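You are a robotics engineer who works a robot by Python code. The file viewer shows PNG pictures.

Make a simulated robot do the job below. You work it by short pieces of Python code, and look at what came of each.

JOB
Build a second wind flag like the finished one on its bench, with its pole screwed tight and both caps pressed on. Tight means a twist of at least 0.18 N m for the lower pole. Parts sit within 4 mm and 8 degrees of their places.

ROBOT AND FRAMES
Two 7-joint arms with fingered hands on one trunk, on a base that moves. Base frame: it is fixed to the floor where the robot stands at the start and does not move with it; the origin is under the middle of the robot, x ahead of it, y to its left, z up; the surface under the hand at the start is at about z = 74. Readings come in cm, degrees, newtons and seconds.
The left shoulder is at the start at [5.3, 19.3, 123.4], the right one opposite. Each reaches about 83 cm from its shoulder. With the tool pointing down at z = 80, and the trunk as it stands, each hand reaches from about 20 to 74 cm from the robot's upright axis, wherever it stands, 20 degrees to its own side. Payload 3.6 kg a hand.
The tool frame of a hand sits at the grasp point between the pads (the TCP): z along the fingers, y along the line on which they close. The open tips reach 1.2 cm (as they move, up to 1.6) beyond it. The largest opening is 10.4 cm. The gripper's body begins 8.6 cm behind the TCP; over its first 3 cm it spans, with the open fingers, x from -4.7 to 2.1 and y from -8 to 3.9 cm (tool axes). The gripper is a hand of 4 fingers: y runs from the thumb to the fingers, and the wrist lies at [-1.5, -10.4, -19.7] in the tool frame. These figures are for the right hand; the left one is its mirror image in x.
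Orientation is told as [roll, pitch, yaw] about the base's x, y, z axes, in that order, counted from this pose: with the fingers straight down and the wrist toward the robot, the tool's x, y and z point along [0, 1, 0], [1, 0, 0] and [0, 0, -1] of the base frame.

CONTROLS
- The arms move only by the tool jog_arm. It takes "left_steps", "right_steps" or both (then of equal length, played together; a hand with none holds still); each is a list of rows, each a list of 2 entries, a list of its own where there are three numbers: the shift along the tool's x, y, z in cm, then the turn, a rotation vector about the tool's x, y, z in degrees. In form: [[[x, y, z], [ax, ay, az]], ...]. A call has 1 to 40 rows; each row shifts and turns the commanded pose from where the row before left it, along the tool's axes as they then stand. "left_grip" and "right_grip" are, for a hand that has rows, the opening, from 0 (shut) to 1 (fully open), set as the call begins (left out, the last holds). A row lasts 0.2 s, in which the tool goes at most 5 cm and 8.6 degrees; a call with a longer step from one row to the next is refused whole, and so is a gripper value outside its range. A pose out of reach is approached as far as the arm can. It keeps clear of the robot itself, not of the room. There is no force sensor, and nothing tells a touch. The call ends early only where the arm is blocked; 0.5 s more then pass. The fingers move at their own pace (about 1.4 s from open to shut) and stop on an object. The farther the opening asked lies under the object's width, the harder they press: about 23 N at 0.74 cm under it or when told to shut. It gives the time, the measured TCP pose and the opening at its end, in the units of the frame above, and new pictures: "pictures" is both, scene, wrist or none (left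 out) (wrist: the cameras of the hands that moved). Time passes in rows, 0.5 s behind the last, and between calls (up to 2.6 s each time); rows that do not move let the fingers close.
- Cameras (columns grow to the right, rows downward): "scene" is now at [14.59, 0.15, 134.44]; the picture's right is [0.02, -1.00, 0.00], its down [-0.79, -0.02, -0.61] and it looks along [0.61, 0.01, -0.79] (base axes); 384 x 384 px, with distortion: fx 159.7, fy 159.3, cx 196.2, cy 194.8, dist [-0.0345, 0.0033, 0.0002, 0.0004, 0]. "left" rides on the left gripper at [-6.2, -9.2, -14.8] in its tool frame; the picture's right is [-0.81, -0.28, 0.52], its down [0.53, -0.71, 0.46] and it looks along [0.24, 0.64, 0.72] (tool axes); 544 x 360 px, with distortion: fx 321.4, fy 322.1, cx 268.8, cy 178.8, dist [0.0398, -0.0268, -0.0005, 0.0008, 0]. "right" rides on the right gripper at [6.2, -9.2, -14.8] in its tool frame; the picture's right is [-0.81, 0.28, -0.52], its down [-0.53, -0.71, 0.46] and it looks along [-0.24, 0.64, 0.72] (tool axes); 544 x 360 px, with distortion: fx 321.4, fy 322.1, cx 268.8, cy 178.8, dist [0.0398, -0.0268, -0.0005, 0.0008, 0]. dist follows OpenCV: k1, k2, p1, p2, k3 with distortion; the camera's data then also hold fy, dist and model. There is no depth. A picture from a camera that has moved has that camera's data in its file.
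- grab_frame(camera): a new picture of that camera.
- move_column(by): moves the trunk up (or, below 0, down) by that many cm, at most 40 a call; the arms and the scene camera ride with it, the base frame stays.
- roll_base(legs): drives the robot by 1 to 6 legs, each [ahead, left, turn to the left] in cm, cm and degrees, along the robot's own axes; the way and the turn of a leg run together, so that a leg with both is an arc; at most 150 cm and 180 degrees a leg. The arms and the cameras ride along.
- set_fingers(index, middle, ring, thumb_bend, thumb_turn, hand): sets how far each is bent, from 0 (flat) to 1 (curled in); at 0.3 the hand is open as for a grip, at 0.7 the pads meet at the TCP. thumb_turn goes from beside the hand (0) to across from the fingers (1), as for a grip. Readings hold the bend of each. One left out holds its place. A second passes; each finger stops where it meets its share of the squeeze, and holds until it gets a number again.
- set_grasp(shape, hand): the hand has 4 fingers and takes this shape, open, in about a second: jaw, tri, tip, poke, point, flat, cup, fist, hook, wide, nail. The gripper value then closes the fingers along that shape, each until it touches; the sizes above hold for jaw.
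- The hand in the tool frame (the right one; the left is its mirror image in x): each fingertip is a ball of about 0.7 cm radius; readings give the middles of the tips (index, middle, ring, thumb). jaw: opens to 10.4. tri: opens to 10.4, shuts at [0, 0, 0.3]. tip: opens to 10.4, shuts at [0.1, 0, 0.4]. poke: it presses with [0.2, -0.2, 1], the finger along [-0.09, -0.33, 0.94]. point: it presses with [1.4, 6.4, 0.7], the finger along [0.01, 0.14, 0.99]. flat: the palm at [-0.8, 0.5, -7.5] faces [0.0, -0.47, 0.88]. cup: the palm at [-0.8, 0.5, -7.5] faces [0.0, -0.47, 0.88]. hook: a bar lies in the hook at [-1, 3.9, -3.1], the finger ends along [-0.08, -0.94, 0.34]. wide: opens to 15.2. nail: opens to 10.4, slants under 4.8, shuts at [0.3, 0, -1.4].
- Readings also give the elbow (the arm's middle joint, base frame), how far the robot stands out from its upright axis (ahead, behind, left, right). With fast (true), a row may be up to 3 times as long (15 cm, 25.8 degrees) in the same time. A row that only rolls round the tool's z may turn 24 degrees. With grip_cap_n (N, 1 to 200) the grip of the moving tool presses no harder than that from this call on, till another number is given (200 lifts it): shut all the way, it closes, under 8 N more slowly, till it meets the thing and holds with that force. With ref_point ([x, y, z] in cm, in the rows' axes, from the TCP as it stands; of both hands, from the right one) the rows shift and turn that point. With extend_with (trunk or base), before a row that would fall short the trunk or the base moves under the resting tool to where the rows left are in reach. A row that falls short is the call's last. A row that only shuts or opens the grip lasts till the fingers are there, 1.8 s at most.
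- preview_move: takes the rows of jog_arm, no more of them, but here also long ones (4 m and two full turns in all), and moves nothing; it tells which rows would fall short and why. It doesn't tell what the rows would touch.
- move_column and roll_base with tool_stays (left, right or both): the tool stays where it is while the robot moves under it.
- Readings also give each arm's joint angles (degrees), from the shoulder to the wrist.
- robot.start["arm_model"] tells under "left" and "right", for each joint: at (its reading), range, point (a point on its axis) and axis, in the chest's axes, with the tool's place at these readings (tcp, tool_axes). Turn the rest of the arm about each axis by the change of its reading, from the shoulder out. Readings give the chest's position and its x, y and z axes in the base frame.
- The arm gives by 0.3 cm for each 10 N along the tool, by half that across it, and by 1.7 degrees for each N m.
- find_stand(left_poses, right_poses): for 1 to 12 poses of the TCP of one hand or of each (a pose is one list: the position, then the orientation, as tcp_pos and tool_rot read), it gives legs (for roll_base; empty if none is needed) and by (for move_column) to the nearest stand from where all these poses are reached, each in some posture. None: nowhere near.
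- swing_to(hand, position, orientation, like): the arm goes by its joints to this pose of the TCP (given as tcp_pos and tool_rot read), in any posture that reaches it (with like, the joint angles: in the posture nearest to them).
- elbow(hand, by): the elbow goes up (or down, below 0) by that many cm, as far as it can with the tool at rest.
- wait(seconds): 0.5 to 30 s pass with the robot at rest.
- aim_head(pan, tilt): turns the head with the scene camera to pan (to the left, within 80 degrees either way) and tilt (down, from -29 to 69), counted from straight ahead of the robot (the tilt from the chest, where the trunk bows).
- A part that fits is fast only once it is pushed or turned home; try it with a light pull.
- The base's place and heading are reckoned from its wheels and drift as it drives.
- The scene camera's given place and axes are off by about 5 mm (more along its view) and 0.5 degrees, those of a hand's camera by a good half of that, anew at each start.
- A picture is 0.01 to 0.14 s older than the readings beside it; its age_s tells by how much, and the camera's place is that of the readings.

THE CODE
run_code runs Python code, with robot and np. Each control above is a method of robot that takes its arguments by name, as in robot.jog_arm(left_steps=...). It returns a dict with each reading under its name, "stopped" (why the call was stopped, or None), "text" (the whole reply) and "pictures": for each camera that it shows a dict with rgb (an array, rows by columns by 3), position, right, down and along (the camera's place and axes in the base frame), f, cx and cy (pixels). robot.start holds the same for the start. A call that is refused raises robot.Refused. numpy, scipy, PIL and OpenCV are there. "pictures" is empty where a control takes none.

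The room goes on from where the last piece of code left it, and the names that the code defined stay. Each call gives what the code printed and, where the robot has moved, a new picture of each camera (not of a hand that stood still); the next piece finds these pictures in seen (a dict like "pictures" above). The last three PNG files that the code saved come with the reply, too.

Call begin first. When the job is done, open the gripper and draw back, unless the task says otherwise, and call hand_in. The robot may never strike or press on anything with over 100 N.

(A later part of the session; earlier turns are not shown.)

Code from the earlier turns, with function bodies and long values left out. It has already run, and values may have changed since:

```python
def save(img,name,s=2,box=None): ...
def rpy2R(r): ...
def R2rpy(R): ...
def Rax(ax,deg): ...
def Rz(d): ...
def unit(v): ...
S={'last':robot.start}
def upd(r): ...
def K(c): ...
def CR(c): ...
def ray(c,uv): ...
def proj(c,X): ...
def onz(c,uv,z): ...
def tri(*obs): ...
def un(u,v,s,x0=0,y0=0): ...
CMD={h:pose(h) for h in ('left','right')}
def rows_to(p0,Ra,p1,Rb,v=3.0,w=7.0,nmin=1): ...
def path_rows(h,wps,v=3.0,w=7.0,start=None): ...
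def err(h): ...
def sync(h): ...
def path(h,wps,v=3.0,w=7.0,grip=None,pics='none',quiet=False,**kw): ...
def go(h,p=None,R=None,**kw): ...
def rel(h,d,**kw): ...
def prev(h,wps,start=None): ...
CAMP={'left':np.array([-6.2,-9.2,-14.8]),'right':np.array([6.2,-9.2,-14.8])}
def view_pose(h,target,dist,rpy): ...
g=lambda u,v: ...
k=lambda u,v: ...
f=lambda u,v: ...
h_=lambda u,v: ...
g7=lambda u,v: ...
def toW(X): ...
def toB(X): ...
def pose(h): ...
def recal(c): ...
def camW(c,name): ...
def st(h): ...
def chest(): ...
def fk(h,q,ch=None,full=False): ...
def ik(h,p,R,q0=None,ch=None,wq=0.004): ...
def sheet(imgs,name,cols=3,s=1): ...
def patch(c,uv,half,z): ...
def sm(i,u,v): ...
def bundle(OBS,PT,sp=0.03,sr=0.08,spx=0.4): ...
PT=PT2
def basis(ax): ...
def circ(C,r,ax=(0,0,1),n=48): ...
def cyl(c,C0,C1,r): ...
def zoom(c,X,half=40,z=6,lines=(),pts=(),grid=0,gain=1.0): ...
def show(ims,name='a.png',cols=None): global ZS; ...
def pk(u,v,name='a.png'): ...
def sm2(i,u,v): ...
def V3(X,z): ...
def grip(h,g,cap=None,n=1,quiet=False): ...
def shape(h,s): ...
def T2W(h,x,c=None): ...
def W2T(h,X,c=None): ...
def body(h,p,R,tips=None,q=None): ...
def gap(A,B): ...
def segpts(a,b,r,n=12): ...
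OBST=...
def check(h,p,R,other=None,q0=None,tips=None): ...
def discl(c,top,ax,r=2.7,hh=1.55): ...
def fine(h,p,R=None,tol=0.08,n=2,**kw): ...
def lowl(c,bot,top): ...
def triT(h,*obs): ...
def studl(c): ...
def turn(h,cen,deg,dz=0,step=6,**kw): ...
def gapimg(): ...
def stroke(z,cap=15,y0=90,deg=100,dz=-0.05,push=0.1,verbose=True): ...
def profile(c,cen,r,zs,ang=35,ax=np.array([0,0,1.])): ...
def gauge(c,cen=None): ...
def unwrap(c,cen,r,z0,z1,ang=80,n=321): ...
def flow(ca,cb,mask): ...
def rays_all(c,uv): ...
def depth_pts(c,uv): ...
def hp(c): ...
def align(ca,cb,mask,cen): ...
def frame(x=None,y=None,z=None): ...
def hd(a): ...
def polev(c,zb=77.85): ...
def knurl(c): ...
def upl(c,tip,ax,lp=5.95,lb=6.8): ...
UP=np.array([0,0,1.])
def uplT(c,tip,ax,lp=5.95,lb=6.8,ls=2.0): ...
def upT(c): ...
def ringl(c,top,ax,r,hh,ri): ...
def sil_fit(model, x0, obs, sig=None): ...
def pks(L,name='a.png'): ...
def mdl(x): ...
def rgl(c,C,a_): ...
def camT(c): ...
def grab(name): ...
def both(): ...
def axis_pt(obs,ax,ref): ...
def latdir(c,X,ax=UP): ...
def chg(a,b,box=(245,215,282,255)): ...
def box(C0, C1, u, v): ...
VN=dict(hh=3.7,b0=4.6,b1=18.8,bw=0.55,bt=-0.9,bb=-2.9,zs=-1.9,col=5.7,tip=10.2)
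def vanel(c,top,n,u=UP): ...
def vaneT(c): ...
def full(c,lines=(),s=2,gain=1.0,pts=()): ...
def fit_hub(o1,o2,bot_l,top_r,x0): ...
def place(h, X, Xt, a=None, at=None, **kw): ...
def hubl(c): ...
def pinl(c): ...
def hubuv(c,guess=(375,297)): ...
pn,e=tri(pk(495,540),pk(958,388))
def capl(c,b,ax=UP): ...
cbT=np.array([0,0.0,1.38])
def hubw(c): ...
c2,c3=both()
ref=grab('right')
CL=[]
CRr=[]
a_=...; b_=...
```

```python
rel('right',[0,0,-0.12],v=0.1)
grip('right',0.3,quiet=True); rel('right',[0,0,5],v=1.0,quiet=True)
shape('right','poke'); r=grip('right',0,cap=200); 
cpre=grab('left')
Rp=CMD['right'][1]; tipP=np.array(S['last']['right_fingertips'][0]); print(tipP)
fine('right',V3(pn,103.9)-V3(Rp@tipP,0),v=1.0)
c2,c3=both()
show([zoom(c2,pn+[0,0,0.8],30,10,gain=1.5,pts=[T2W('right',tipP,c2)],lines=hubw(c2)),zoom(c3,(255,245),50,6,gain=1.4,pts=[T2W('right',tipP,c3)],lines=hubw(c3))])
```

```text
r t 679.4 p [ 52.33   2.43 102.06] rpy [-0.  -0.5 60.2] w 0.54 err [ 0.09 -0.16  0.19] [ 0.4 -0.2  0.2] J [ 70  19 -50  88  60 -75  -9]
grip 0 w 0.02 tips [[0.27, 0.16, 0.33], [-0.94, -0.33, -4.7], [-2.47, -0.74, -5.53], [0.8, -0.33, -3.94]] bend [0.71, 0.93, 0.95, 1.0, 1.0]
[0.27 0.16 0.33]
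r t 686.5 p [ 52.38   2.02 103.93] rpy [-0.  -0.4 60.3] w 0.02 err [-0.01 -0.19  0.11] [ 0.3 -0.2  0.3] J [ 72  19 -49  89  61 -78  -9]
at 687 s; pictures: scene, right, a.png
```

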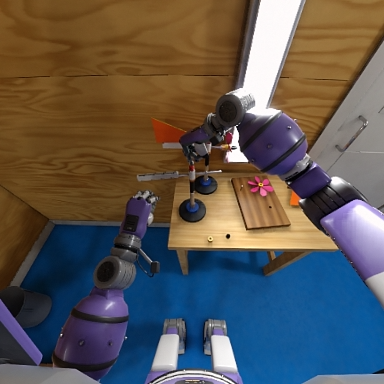

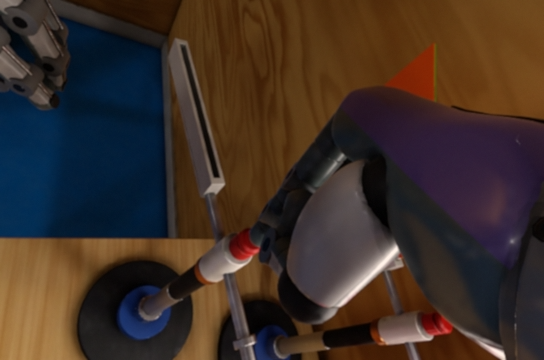

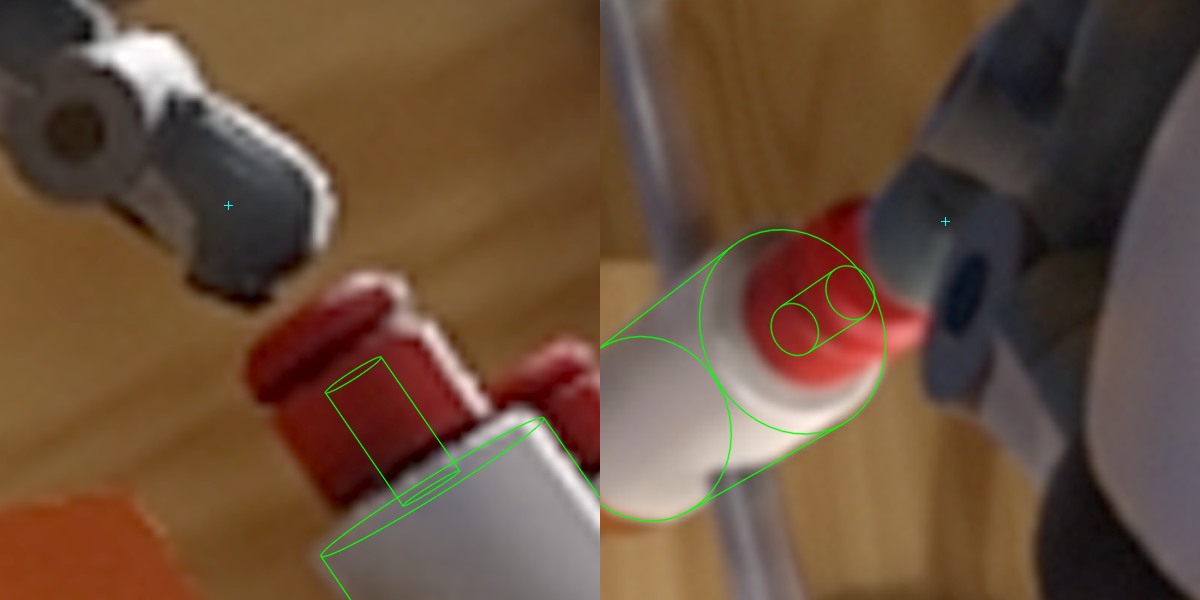

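```python
rel('right',-Rp[:,1]*0.15,quiet=True)
CL=[c2]
for i in range(5):
    rel('right',[0,0,-0.27],v=0.14); print(S['last']['right_fingertips'][0]); CL.append(grab('left'))
    if err('right')[0][2]>1.05: break
show([zoom(c,pn+[0,0,0.2],24,10,gain=1.5) for c in CL],cols=3)
```

```text
r t 687.8 p [ 52.28   1.68 103.65] rpy [-0.  -0.4 60.3] w 0.02 err [-0.03 -0.39  0.1 ] [ 0.3 -0.2  0.3] J [ 72  19 -49  89  61 -77  -9]
[0.27, 0.16, 0.33]
r t 688.3 p [ 52.27   1.79 103.69] rpy [-0.1 -0.5 60.3] w 0.02 err [-0.04 -0.29  0.41] [ 0.4 -0.3  0.3] J [ 72  19 -49  89  61 -77  -9]
[0.27, 0.16, 0.33]
r t 689.0 p [ 52.19   1.93 103.57] rpy [-0.1 -0.8 60.2] w 0.02 err [-0.13 -0.15  0.56] [ 0.6 -0.5  0.2] J [ 72  19 -49  89  61 -77  -9]
[0.16, -0.01, 0.34]
r t 689.7 p [ 52.24   1.97 103.65] rpy [-0.1 -0.8 60.2] w 0.02 err [-0.07 -0.11  0.91] [ 0.6 -0.5  0.2] J [ 72  19 -49  89  61 -77  -9]
[0.3, -0.16, 0.13]
r t 690.6 p [ 52.22   2.02 103.58] rpy [-0.1 -1.1 60.2] w 0.02 err [-0.09 -0.05  1.11] [ 0.9 -0.6  0.2] J [ 71  19 -48  89  61 -76  -9]
[0.16, -0.15, 0.33]
at 691 s; pictures: scene, right, a.png
```

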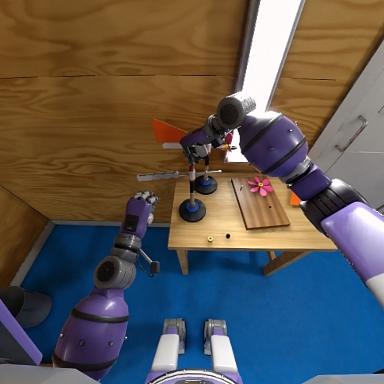

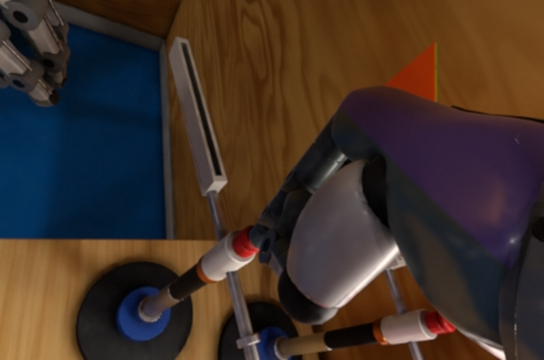

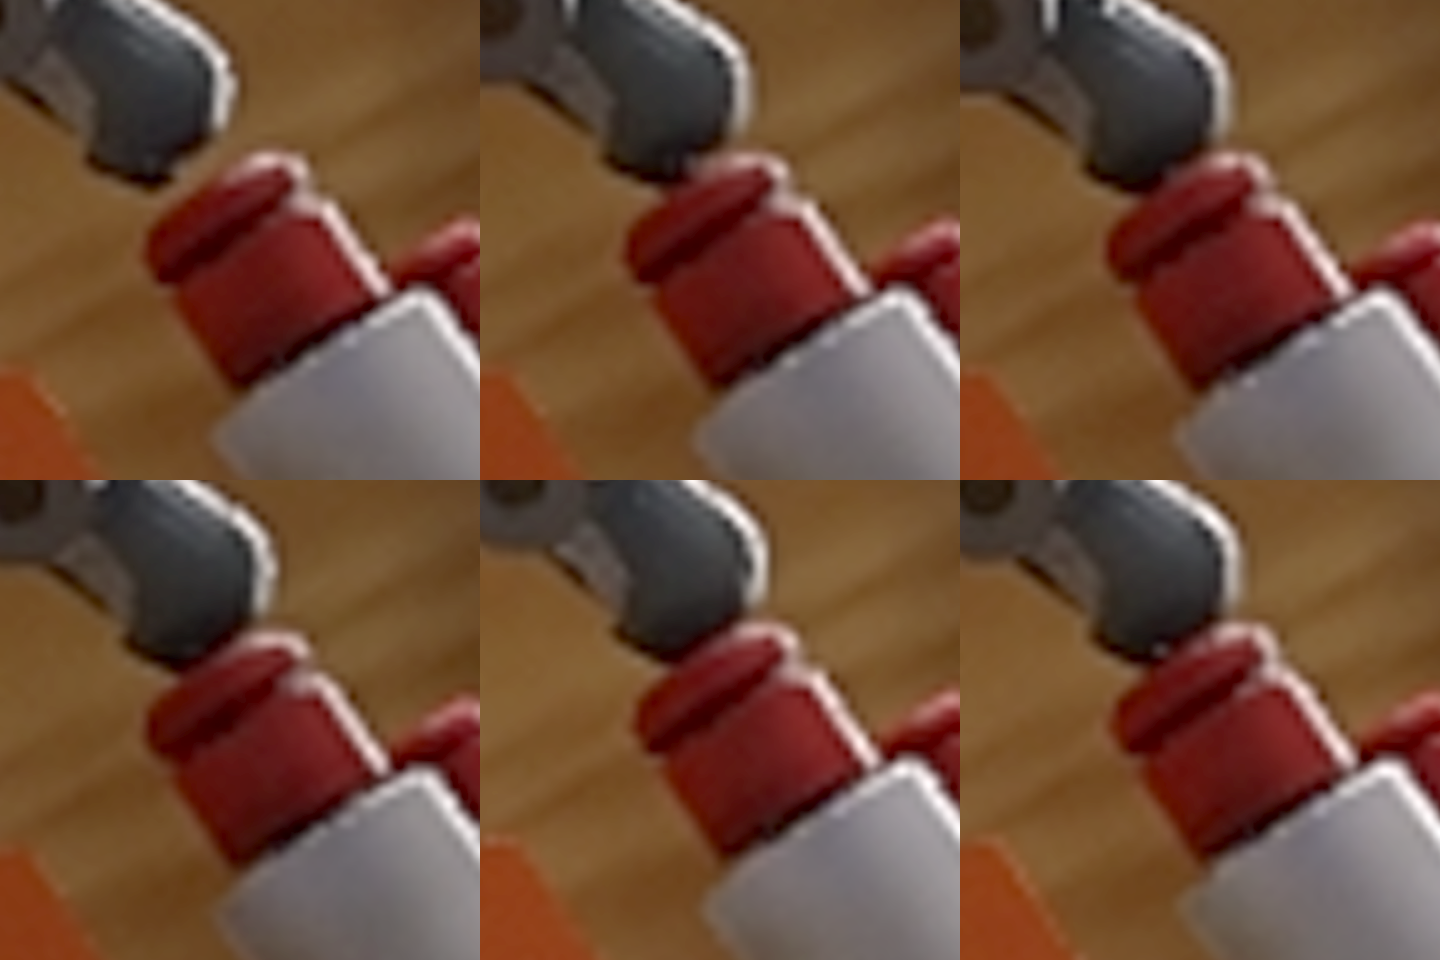

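```python
rel('right',[0,0,1.2],v=0.4,quiet=True); rel('right',[0,0,3],v=1,quiet=True)
shape('right','tri'); grip('right',0.3,cap=3,quiet=True)
fine('right',V3(pn,102.25),v=1.0)
grip('right',0,cap=3,n=3); CL=[grab('left')]
for i in range(3):
    rel('right',[0,0,0.15],v=0.15); CL.append(grab('left'))
show([zoom(c,pn+[0,0,0.0],20,9,gain=1.6) for c in CL])
```

```text
r t 698.8 p [ 52.27   2.31 102.37] rpy [-0.2 -0.4 60.2] w 3.11 err [-0.05 -0.29  0.13] [ 0.2 -0.4  0.2] J [ 70  18 -49  88  60 -76 -10]
grip 0 w 0.66 tips [[0.96, 1.06, 0.38], [-0.83, 1.03, 0.36], [-2.51, -0.58, -6.02], [-0.02, -1.37, 0.26]] bend [0.67, 0.68, 0.98, 0.67, 1.0]
r t 701.1 p [ 52.26   2.23 102.36] rpy [-0.1 -0.4 60.2] w 0.66 err [-0.06 -0.37 -0.03] [ 0.3 -0.3  0.2] J [ 71  18 -49  88  60 -76 -10]
r t 701.6 p [ 52.26   2.28 102.47] rpy [-0.1 -0.4 60.2] w 0.63 err [-0.06 -0.32 -0.07] [ 0.3 -0.3  0.2] J [ 71  18 -49  88  60 -76  -9]
r t 702.1 p [ 52.29   2.39 102.64] rpy [-0.1 -0.4 60.2] w 0.63 err [-0.03 -0.21 -0.05] [ 0.3 -0.3  0.2] J [ 71  18 -49  88  60 -76  -9]
at 702 s; pictures: scene, right, a.png
```

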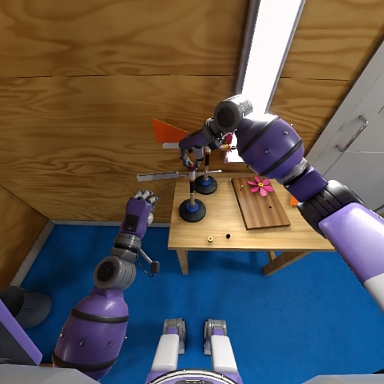

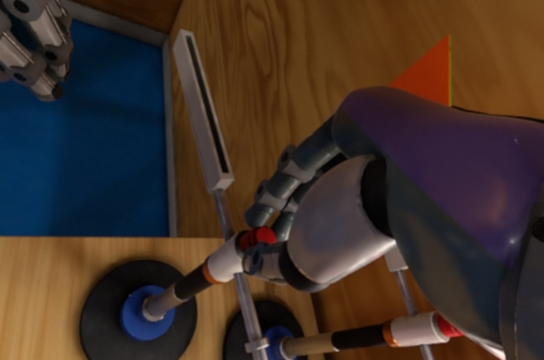

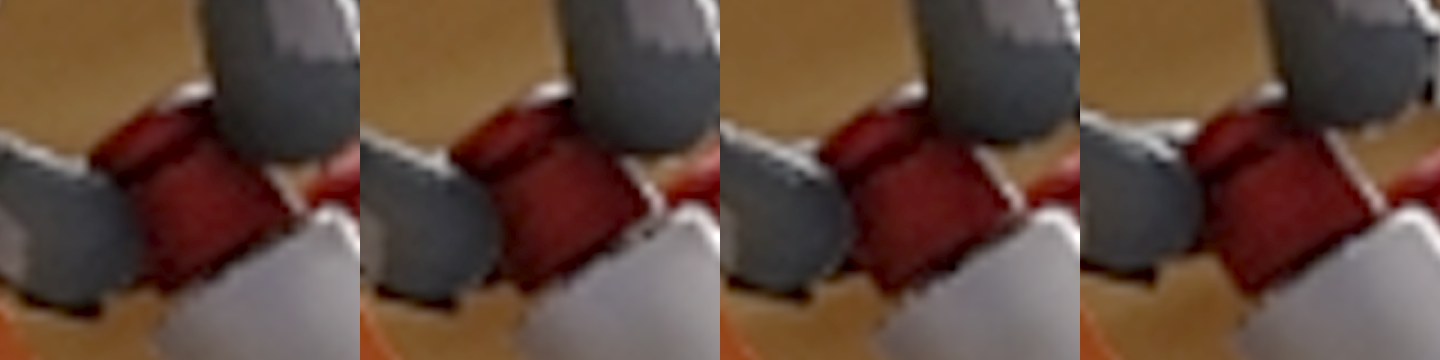

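```python
grip('right',0.36,quiet=True); rel('right',[0,0,3],v=1,quiet=True)
go('right',None,[0,0,35],quiet=True)
c2,c3=both()
HT=V3(pn,100.62); VN.update(hh=3.88,bt=-0.95,bb=-2.95,zs=-1.94)
NH=-79
save(np.hstack([full(c2,vanel(c2,HT,hd(NH)),1.3),full(c3,vanel(c3,HT,hd(NH)),1.3)]),'a.png',1)
```

```text
at 706 s; pictures: scene, right, a.png
```

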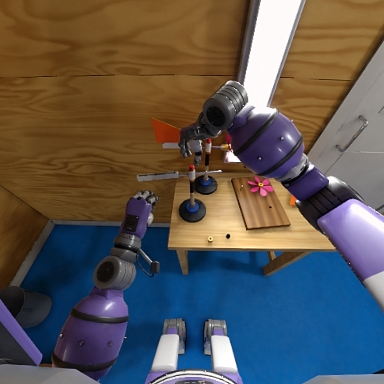

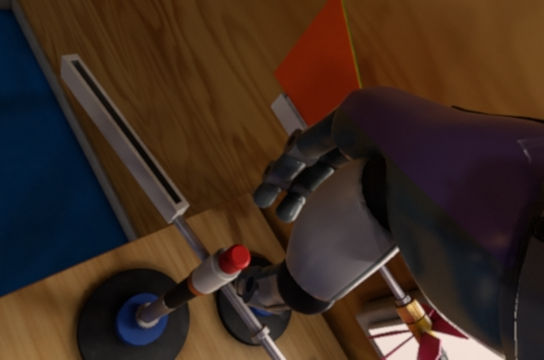

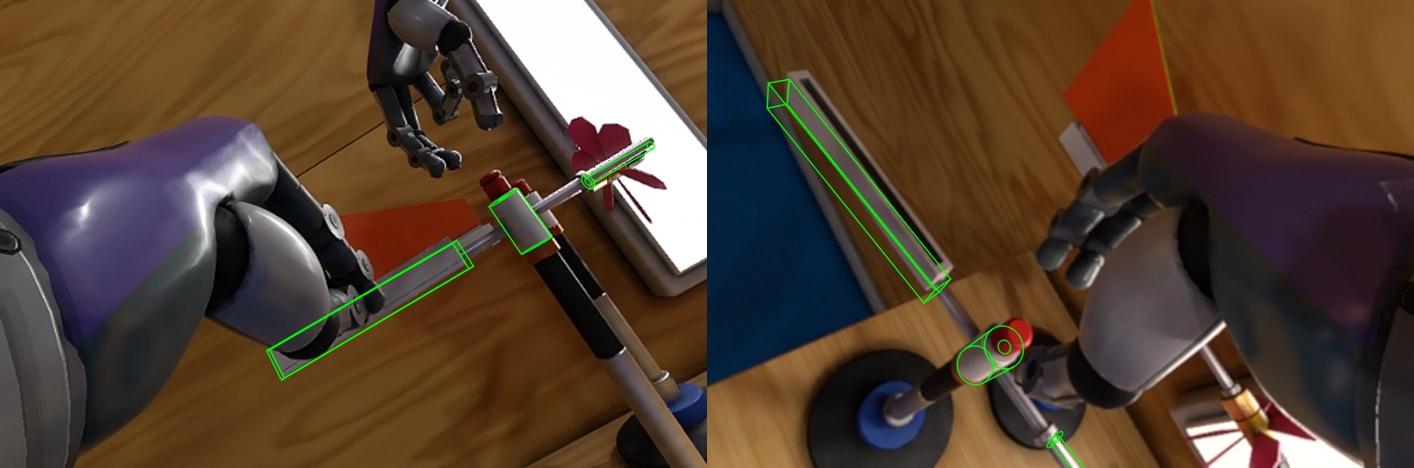

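```python
fine('right',V3(pn,100.4),[0,0,30],v=1.0)
CEN=pn-err('right')[0]
grip('right',0,cap=5,n=3)
turn('right',CEN,-16,step=2)
grip('right',0.36,quiet=True); rel('right',[0,0,6],v=1,quiet=True)
c2,c3=both(); NH=-100
save(np.hstack([full(c2,vanel(c2,HT,hd(NH)),1.3),full(c3,vanel(c3,HT,hd(NH)),1.3)]),'a.png',1)
```

```text
r t 708.4 p [ 52.27   2.1  100.29] rpy [ 0.3 -0.3 30.2] w 3.75 err [-0.05 -0.4   0.  ] [ 0.4 -0.1  0.2] J [ 66  18 -53  97  36 -80  27]
grip 0 w 1.44 tips [[0.89, 1.37, 0.51], [-0.93, 1.33, 0.37], [-2.44, -0.49, -6.12], [-0.06, -1.84, 0.25]] bend [0.64, 0.65, 0.99, 0.63, 1.0]
r t 712.1 p [ 52.44   2.16 100.27] rpy [ 0.4 -0.3 14.5] w 1.45 err [ 0.16 -0.33 -0.02] [ 0.5 -0.2  0.5] J [ 66  14 -53  98  25 -88  42]
at 715 s; pictures: scene, right, a.png
```

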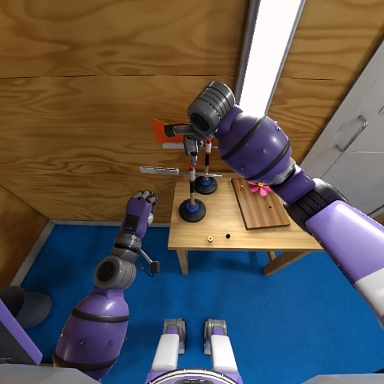

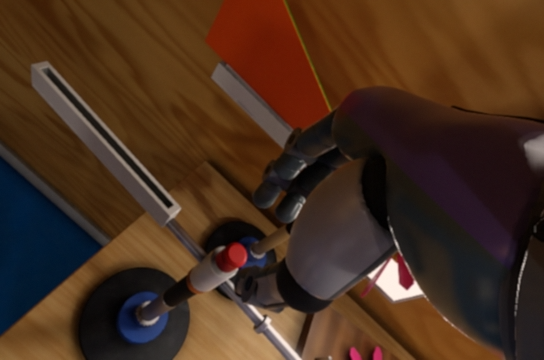

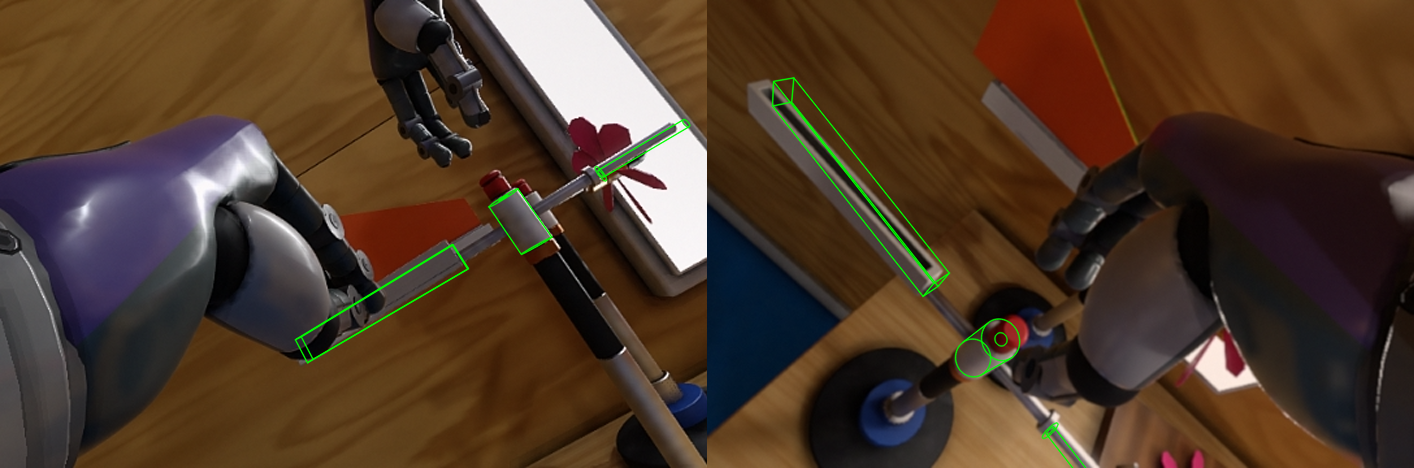

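```python
NH=-95.3
def vane_obst(NH):
    z=98.7; return np.vstack([segpts(V3(pn,z)-hd(NH)*19,V3(pn,z)-hd(NH)*4.6,1.2,20),segpts(V3(pn,z)-hd(NH)*4.6,V3(pn,z)+hd(NH)*11,.5,20)])
OBST['vane']=vane_obst(NH); OBST['pole']=segpts(V3(pn,76),V3(pn,102),1.1,25)
NT=V3(pn,98.72)+hd(NH)*11.1; print(NT)
def Rnose(roll=0): return Rax(hd(NH+180),roll)@frame(x=[0,0,1],z=hd(NH+180))
for roll in(0,20,-20,35):
    R=Rnose(roll); print(roll,'cam',R@CAMP['right']); check('right',NT+hd(NH)*3,R); check('right',NT-hd(NH)*4,R)
for o,d in(([0,-62,-10],27),([0,-62,-20],28),([0,-62,0],27),([0,-70,-15],28)):
    check('left',*view_pose('left',NT+[0,1,0],d,o),other=(NT-hd(NH)*4,Rnose(20)))
```

```text
[51.19 -8.84 98.72]
0 cam [-10.53 -13.89   6.2 ]
r [ 50.92 -11.83  98.72] q [ 26   0  21  84  84 -69   5] e0.01 other22.9 table18.3 {'model': np.float64(6.9), 'wall': np.float64(19.8), 'base': np.float64(22.6), 'vane': np.float64(2.4), 'pole': np.float64(11.9)}
r [51.56 -4.86 98.72] q [ 24  -4  13  86  81 -60   5] e0.01 other16.8 table18.2 {'model': np.float64(6.8), 'wall': np.float64(19.4), 'base': np.float64(19.1), 'vane': np.float64(0.7), 'pole': np.float64(5.1)}
20 cam [ -7.86 -14.13   8.97]
r [ 50.92 -11.83  98.72] q [ 25   5  15  91  75 -68  34] e0.00 other23.1 table19.8 {'model': np.float64(6.9), 'wall': np.float64(19.9), 'base': np.float64(21.9), 'vane': np.float64(2.4), 'pole': np.float64(11.8)}
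r [51.56 -4.86 98.72] q [ 24   3   5  93  70 -59  38] e0.00 other16.9 table19.8 {'model': np.float64(6.8), 'wall': np.float64(19.5), 'base': np.float64(18.3), 'vane': np.float64(0.7), 'pole': np.float64(5.0)}
-20 cam [-12.09 -13.74   2.68]
r [ 50.92 -11.83  98.72] q [ 48  46 -66  73  27  46 101] e0.01 other23.1 table15.2 {'model': np.float64(6.8), 'wall': np.float64(19.8), 'base': np.float64(22.6), 'vane': np.float64(2.4), 'pole': np.float64(11.9)}
r [51.56 -4.86 98.72] q [ 29  -9  22  76  91 -69 -25] e0.01 other16.9 table15.2 {'model': np.float64(6.6), 'wall': np.float64(19.4), 'base': np.float64(19.0), 'vane': np.float64(0.7), 'pole': np.float64(5.0)}
35 cam [ -5.33 -14.37  10.36]
r [ 50.92 -11.83  98.72] q [ 26   8  12  93  68 -73  54] e0.00 other23.3 table19.7 {'model': np.float64(7.2), 'wall': np.float64(20.1), 'base': np.float64(21.5), 'vane': np.float64(2.4), 'pole': np.float64(11.7)}
r [51.56 -4.86 98.72] q [ 26   5   3  95  63 -66  59] e0.00 other17.1 table19.7 {'model': np.float64(7.0), 'wall': np.float64(19.6), 'base': np.float64(17.8), 'vane': np.float64(0.7), 'pole': np.float64(4.8)}
l [43.3   2.15 99.22] q [ -11  -17  -11  117  102  -10 -122] e0.01 other6.0 table22.3 {'model': np.float64(20.8), 'wall': np.float64(30.5), 'base': np.float64(20.5), 'vane': np.float64(6.9), 'pole': np.float64(6.3)}
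l [44.25  3.79 99.19] q [  -2    9  -19  118  104    1 -102] e0.01 other6.8 table22.3 {'model': np.float64(19.4), 'wall': np.float64(29.2), 'base': np.float64(20.1), 'vane': np.float64(5.3), 'pole': np.float64(5.5)}
l [41.68  0.63 99.22] q [ -6  -3 -32 115  72  27 -90] e0.01 other6.3 table22.3 {'model': np.float64(22.5), 'wall': np.float64(32.2), 'base': np.float64(21.2), 'vane': np.float64(8.4), 'pole': np.float64(8.1)}
l [43.3   3.13 97.72] q [  -9  -21   -1  109  118  -31 -135] e0.01 other7.0 table20.2 {'model': np.float64(20.8), 'wall': np.float64(30.3), 'base': np.float64(19.1), 'vane': np.float64(6.5), 'pole': np.float64(6.4)}
at 715 s; pictures: none, as the robot has not moved
```

```python
BR=PT['brass']
path('right',[([45,-14,107],[0,0,20]),([41,-12,92],[0,0,25]),(V3(BR,84),None),(V3(BR,79),None)],v=2.5,grip=0.42)
upd(robot.elbow(hand='right',by=-2))
c3=grab('right')
show([zoom(c3,BR,50,6,lines=ringl(c3,BR,UP,1.25,1.5,.42))]); st('right')
```

```text
r t 720.1 p [37.76 -6.06 79.  ] rpy [ 0.3  0.  25.4] w 4.35 err [ 0.04 -0.35  0.  ] [0.3 0.1 0.4] J [ 27  33 -52 108  10 -57  34]
r t 720.9 p [37.77 -6.04 79.  ] rpy [ 0.3  0.  25.4] w 4.35 err [ 0.05 -0.33  0.  ] [0.3 0.1 0.4] J [ 21  28 -43 109  10 -59  25]
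at 721 s; pictures: scene, right, a.png
```

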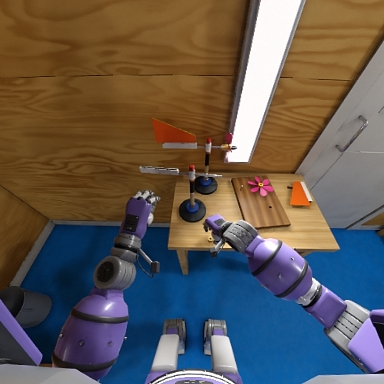

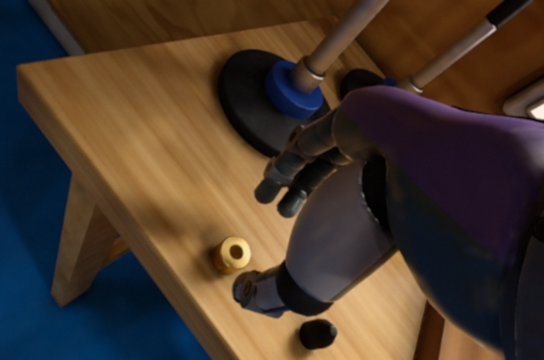

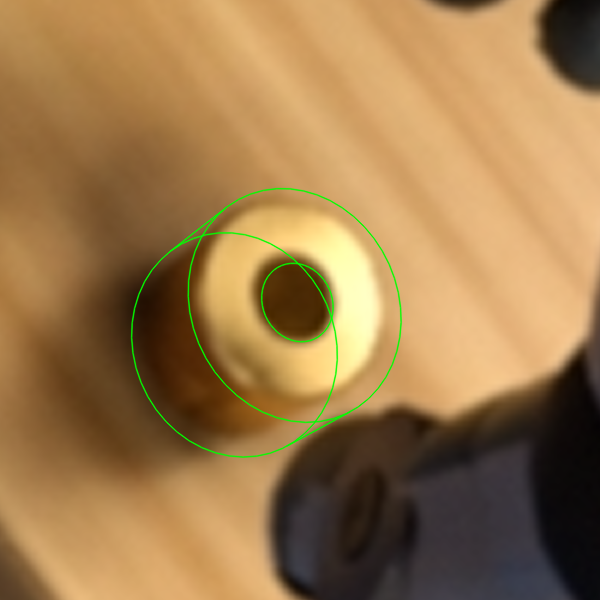

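```python
print(st('right')); print(st('left'))
print(BR, pn, HT, NH, NT)
```

```text
r t 720.9 p [37.77 -6.04 79.  ] rpy [ 0.3  0.  25.4] w 4.35 err [ 0.05 -0.33  0.  ] [0.3 0.1 0.4] J [ 21  28 -43 109  10 -59  25]
None
l t 720.9 p [40.57 13.3  98.85] rpy [  0.2 -59.8 -10. ] w 0.0 err [0.1  0.06 0.1 ] [0.1 0.2 0.2] J [ -15    6   -5  126  103   -2 -101]
None
[37.72 -5.71 75.54] [ 52.22   2.21 101.84] [ 52.22   2.21 100.62] -95.3 [51.19 -8.84 98.72]
at 721 s; pictures: none, as the robot has not moved
```

```python
cr=grab('right'); cs=grab('scene')
show([full(cr,ringl(cr,np.array(BR),UP,1.08,1.5,0.42),s=2)])
show([full(cs,s=3)],'b.png')
```

```text
at 721 s; pictures: a.png, b.png
```

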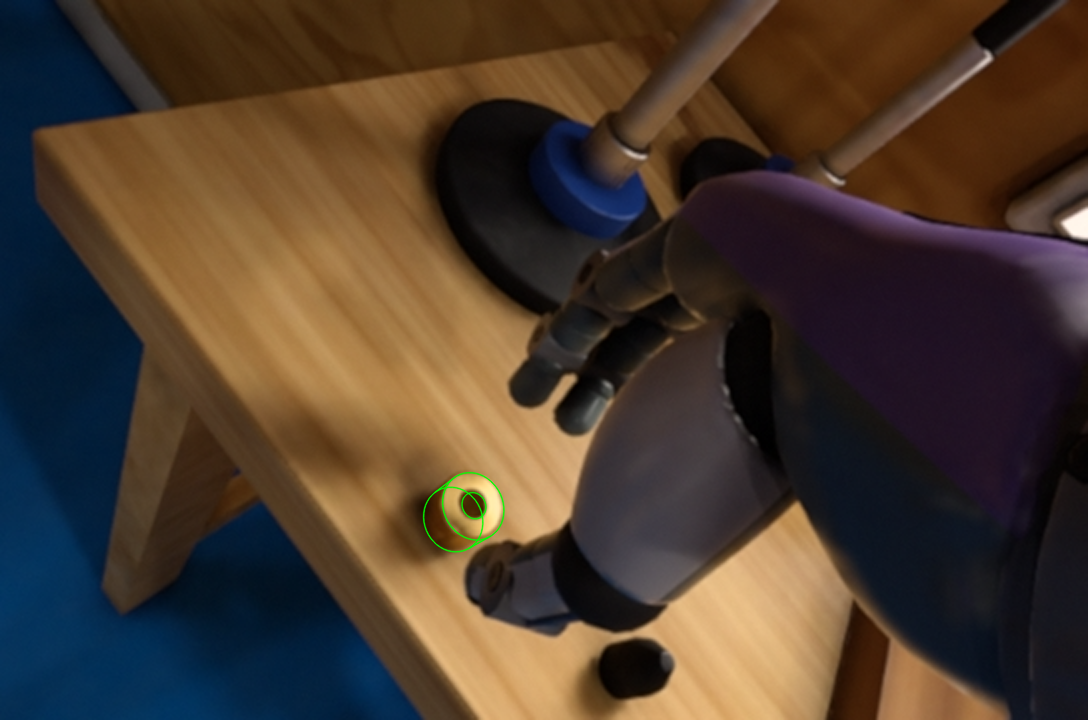

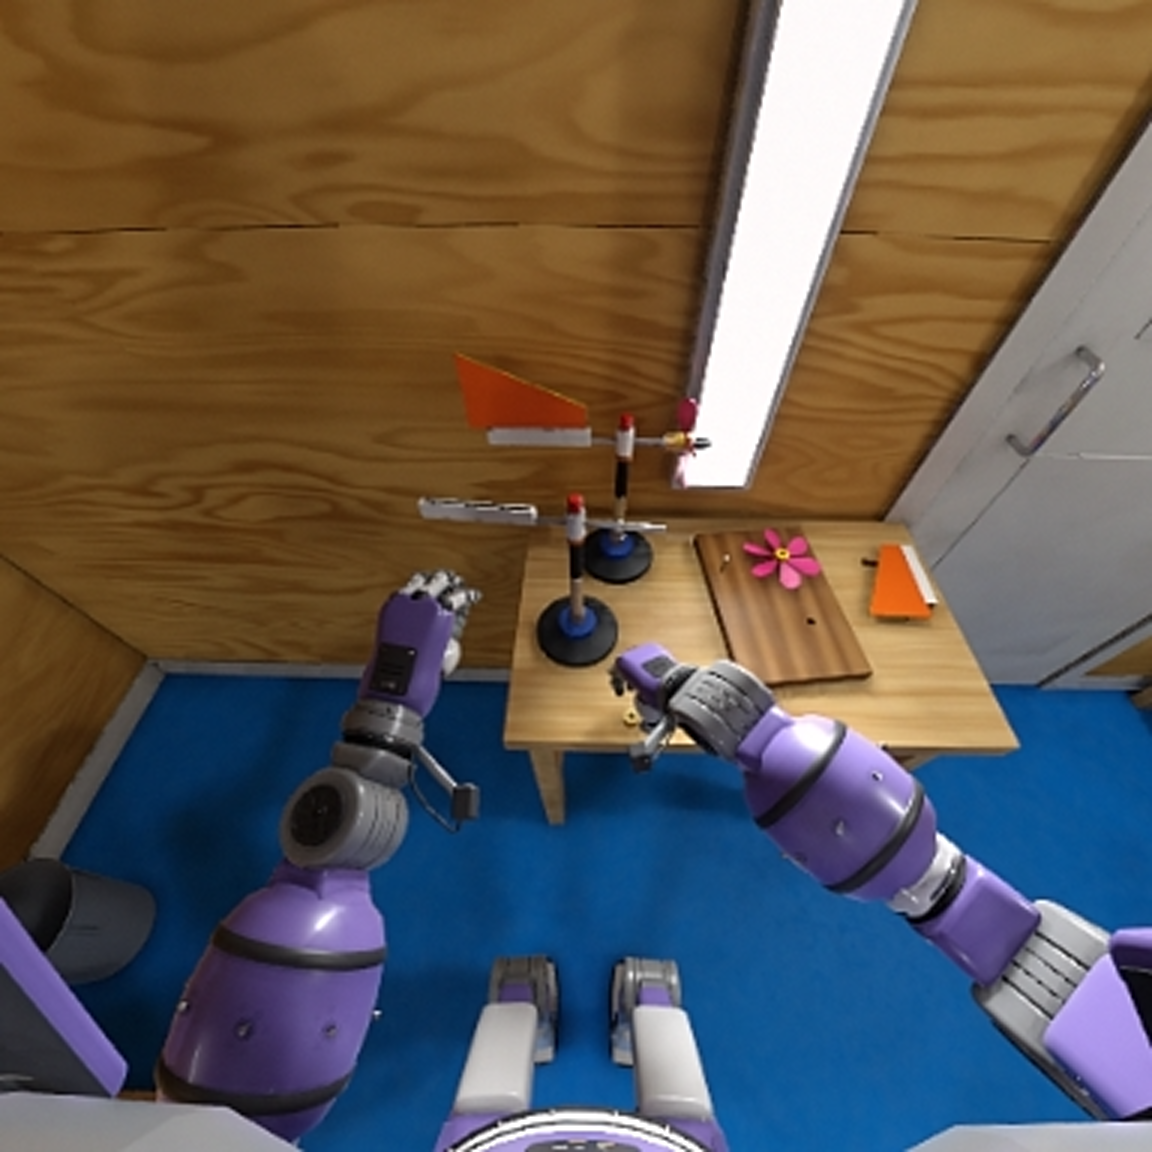

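```python
fine('right',V3(BR,77.0),v=1.0)
fine('right',V3(BR,75.45),v=0.5)
c0=grab('right')
print(S['last']['right_fingertips'])
show([zoom(c0,np.array(BR),70,5,lines=ringl(c0,np.array(BR),UP,1.08,1.5,0.42),gain=1.3)])
```

```text
r t 722.4 p [37.76 -5.61 77.02] rpy [ 0.2 -0.1 25.4] w 4.35 err [ 0.08 -0.23  0.02] [ 0.2 -0.   0.4] J [ 21  27 -44 105   8 -56  25]
r t 724.6 p [37.5  -5.63 75.34] rpy [ 0.2 -0.1 25.4] w 4.35 err [ 0.07 -0.13  0.06] [ 0.2 -0.   0.4] J [ 20  26 -44 102   7 -52  25]
[[0.88, 2.76, 0.43], [-0.9, 2.9, 0.43], [-2.64, -0.82, -5.55], [0.06, -2.98, 0.27]]
at 725 s; pictures: scene, right, a.png
```

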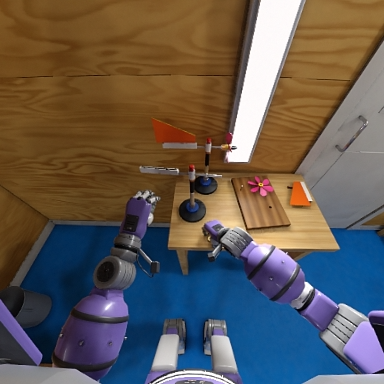

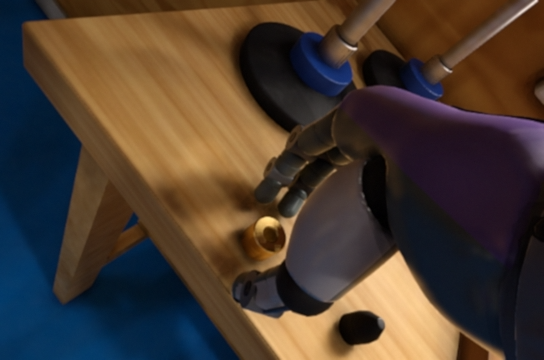

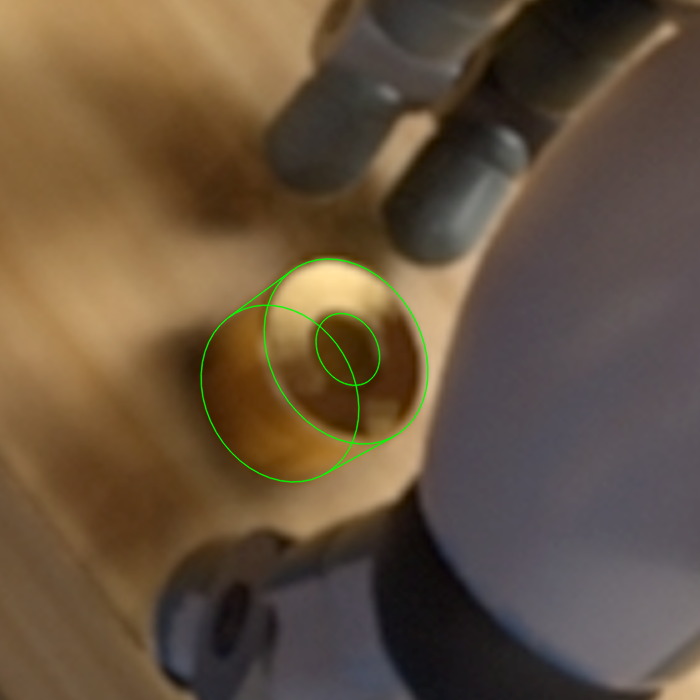

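```python
print(W2T('right',np.array(BR),c0))
x=W2T('right',np.array(BR),c0); p,R=pose('right')
d=R@np.array([x[0],x[1],0])*0.85; d[2]=0.08
rel('right',d,v=0.3)
c0=grab('right'); print(W2T('right',np.array(BR),c0))
grip('right',0,cap=7,n=3)
c1=grab('right')
rel('right',[0,0,1.5],v=0.5); 
c2=grab('right')
rel('right',[0,0,4],v=1.5); 
c3=grab('right'); print(S['last']['right_fingertips'])
xt=W2T('right',np.array(BR),c1)
ims=[]
for c in (c1,c2,c3):
    X=T2W('right',xt,c); ax=-c['tcp']['right'][1][:,2]
    ims.append(zoom(c,X,50,5,lines=ringl(c,X,ax,1.08,1.5,0.42),gain=1.3))
show(ims)
```

```text
[-0.1   0.13  0.01]
r t 725.2 p [37.63 -5.73 75.66] rpy [ 0.3  0.  25.4] w 4.35 err [ 0.06 -0.2   0.3 ] [0.3 0.1 0.4] J [ 20  26 -44 102   8 -53  25]
[-0.   -0.08  0.14]
grip 0 w 1.41 tips [[0.9, 1.4, 0.41], [-0.86, 1.4, 0.44], [-2.42, -0.64, -6.15], [-0.02, -1.52, 0.32]] bend [0.64, 0.64, 0.99, 0.65, 1.0]
r t 728.3 p [37.71 -5.75 77.05] rpy [ 0.2  0.  25.4] w 1.4 err [ 0.14 -0.22  0.19] [0.2 0.1 0.4] J [ 21  27 -44 105   8 -55  25]
r t 729.3 p [37.7  -5.77 81.04] rpy [ 0.3 -0.1 25.4] w 1.4 err [ 0.13 -0.24  0.18] [0.3 0.  0.4] J [ 22  28 -43 113  10 -63  25]
[[0.9, 1.4, 0.41], [-0.86, 1.4, 0.44], [-2.42, -0.53, -6.49], [-0.02, -1.52, 0.32]]
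at 729 s; pictures: scene, right, a.png
```

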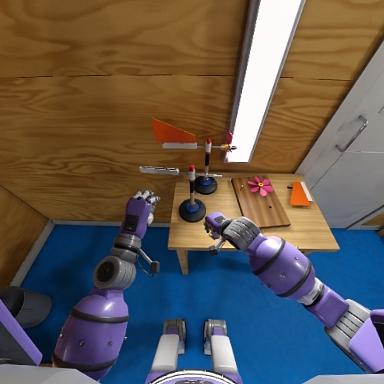

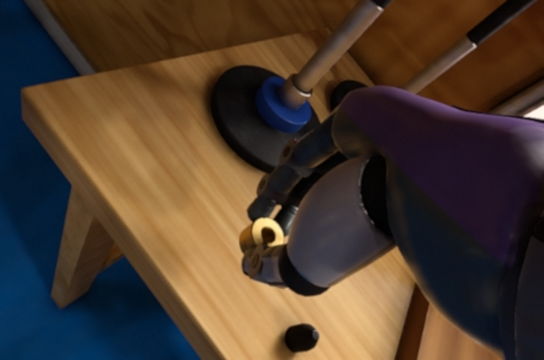

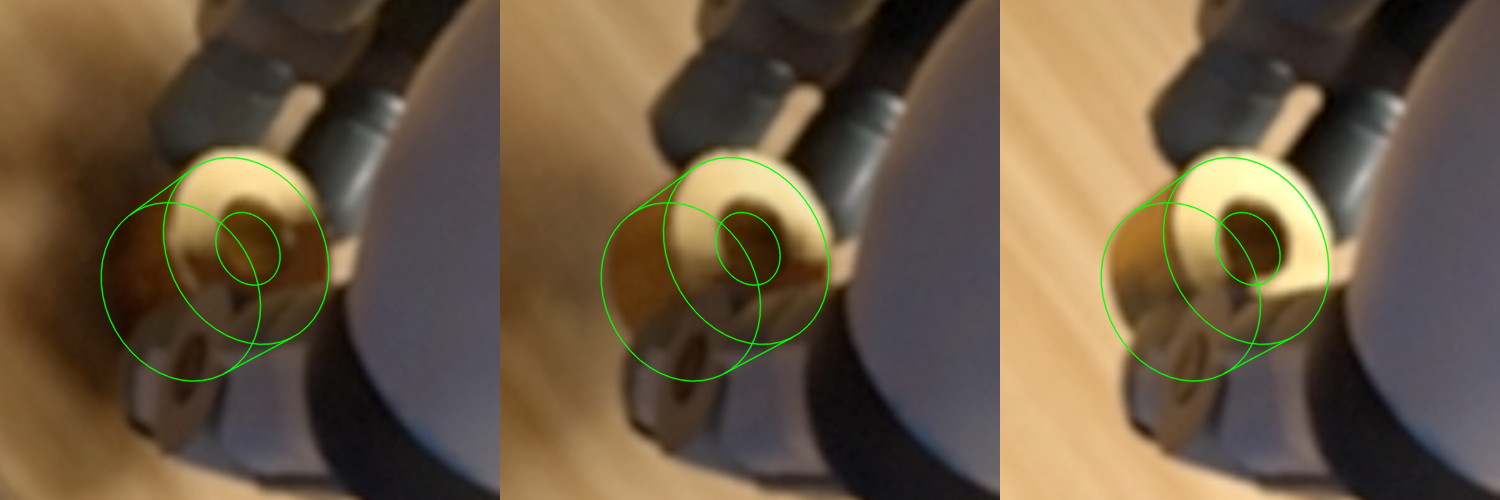

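```python
print(list(OBST.keys()))
n=hd(NH); NT=np.array(NT)
Rn=Rnose(30); print(Rn.round(2))
pL,RL=view_pose('left',NT+[0,1,0],28,[0,-62,-20]); print(pL)
pS=NT+n*6
check('left',pL,RL,other=(pS,Rn))
p0,R0=pose('right')
from scipy.spatial.transform import Rotation as Ro_, Slerp
def interp(p0,R0,p1,R1,k):
    s=Slerp([0,1],Ro_.from_matrix([R0,R1])); return [(p0+(p1-p0)*t,s(t).as_matrix()) for t in np.linspace(0,1,k+1)[1:]]
pm=np.array([40,-15,92.]); 
q=None
for p,R in interp(p0,R0,pm,R0,2)+interp(pm,R0,pS,Rn,6)+interp(pS,Rn,NT-n*3.8,Rn,2):
    q=check('right',p,R,other=(pL,RL),q0=q)
prev('right',[(pm,R0),(pS,Rn),(NT-n*3.8,Rn)])
```

```text
['model', 'wall', 'base', 'vane', 'pole']
[[ 0.5   0.86  0.09]
 [-0.05 -0.08  1.  ]
 [ 0.87 -0.5  -0.  ]]
[44.25  3.79 99.19]
l [44.25  3.79 99.19] q [  -2    9  -19  118  105    2 -102] e0.01 other16.1 table22.3 {'model': np.float64(19.4), 'wall': np.float64(29.2), 'base': np.float64(20.1), 'vane': np.float64(5.3), 'pole': np.float64(5.5)}
r [ 38.85 -10.39  86.52] q [ 24  36 -37 121  21 -68  23] e0.00 other7.8 table11.2 {'model': np.float64(18.8), 'wall': np.float64(31.4), 'base': np.float64(14.8), 'vane': np.float64(8.1), 'pole': np.float64(12.9)}
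r [ 40. -15.  92.] q [ 27  44 -30 126  33 -71  22] e0.00 other14.2 table16.7 {'model': np.float64(17.4), 'wall': np.float64(30.2), 'base': np.float64(20.7), 'vane': np.float64(8.4), 'pole': np.float64(15.7)}
r [ 41.77 -14.97  93.12] q [ 27  43 -23 119  47 -68  25] e0.00 other15.2 table17.5 {'model': np.float64(15.7), 'wall': np.float64(28.2), 'base': np.float64(21.2), 'vane': np.float64(6.9), 'pole': np.float64(15.6)}
r [ 43.55 -14.94  94.24] q [ 26  41 -16 112  59 -65  28] e0.00 other15.6 table18.4 {'model': np.float64(14.0), 'wall': np.float64(26.3), 'base': np.float64(21.8), 'vane': np.float64(6.3), 'pole': np.float64(15.6)}
r [ 45.32 -14.91  95.36] q [ 26  38 -11 105  69 -64  31] e0.00 other15.6 table19.3 {'model': np.float64(12.3), 'wall': np.float64(24.7), 'base': np.float64(22.2), 'vane': np.float64(6.1), 'pole': np.float64(15.0)}
r [ 47.09 -14.88  96.48] q [ 25  34  -7  99  77 -62  35] e0.00 other15.9 table20.2 {'model': np.float64(10.9), 'wall': np.float64(23.4), 'base': np.float64(22.7), 'vane': np.float64(4.9), 'pole': np.float64(14.7)}
r [ 48.87 -14.85  97.6 ] q [ 25  30  -3  94  83 -60  41] e0.00 other15.8 table20.0 {'model': np.float64(9.9), 'wall': np.float64(21.9), 'base': np.float64(23.3), 'vane': np.float64(4.3), 'pole': np.float64(14.6)}
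r [ 50.64 -14.82  98.72] q [ 24  25   0  91  87 -57  49] e0.00 other16.1 table19.8 {'model': np.float64(8.7), 'wall': np.float64(20.6), 'base': np.float64(24.0), 'vane': np.float64(4.5), 'pole': np.float64(14.7)}
r [51.09 -9.94 98.72] q [ 25  21  -4  94  80 -54  54] e0.00 other11.6 table19.8 {'model': np.float64(6.9), 'wall': np.float64(20.3), 'base': np.float64(20.9), 'vane': np.float64(0.3), 'pole': np.float64(9.8)}
r [51.55 -5.06 98.72] q [ 26  17  -9  95  73 -51  58] e0.00 other7.6 table19.8 {'model': np.float64(7.1), 'wall': np.float64(20.1), 'base': np.float64(18.4), 'vane': np.float64(0.0), 'pole': np.float64(4.9)}
every row is in reach
right fingertips at the last pose, as now bent (base frame): [[52.5, 18.4, 98.9], [51.7, 18.2, 97.4], [50.6, 11.0, 96.9], [49.6, 17.7, 99.6]]
at 729 s; pictures: scene
```

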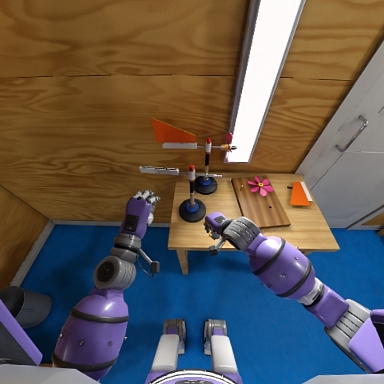

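```python
path('right',[(pm,R0),(pS,Rn)],v=1.8,w=6)
go('left',pL,RL,v=1.5,w=5)
cl,cr=both()
xt=np.array([0,0.1,0.13])
def spl(c,xt=xt): 
    X=T2W('right',xt,c); ax=-c['tcp']['right'][1][:,2]; return ringl(c,X,ax,1.08,1.5,0.42)
show([full(cl,spl(cl)+vanel(cl,np.array(HT),hd(NH)),s=2)],'b.png')
show([full(cr,spl(cr)+vanel(cr,np.array(HT),hd(NH)),s=2)],'a.png')
```

```text
r t 735.1 p [ 50.86 -15.17  98.79] rpy [90.7 30.1 -4.7] w 1.41 err [ 0.23 -0.36  0.07] [ -1.4 -25.3  -0.1] J [ 24  28  -2  90  91 -55  48]
l t 737.0 p [44.22  3.6  99.26] rpy [  0.2 -61.8 -20.1] w 0.0 err [-0.03 -0.19  0.07] [-20.8   7.7  12.3] J [  -1    9  -19  118  107    1 -105]
at 737 s; pictures: scene, right, left, b.png, a.png
```

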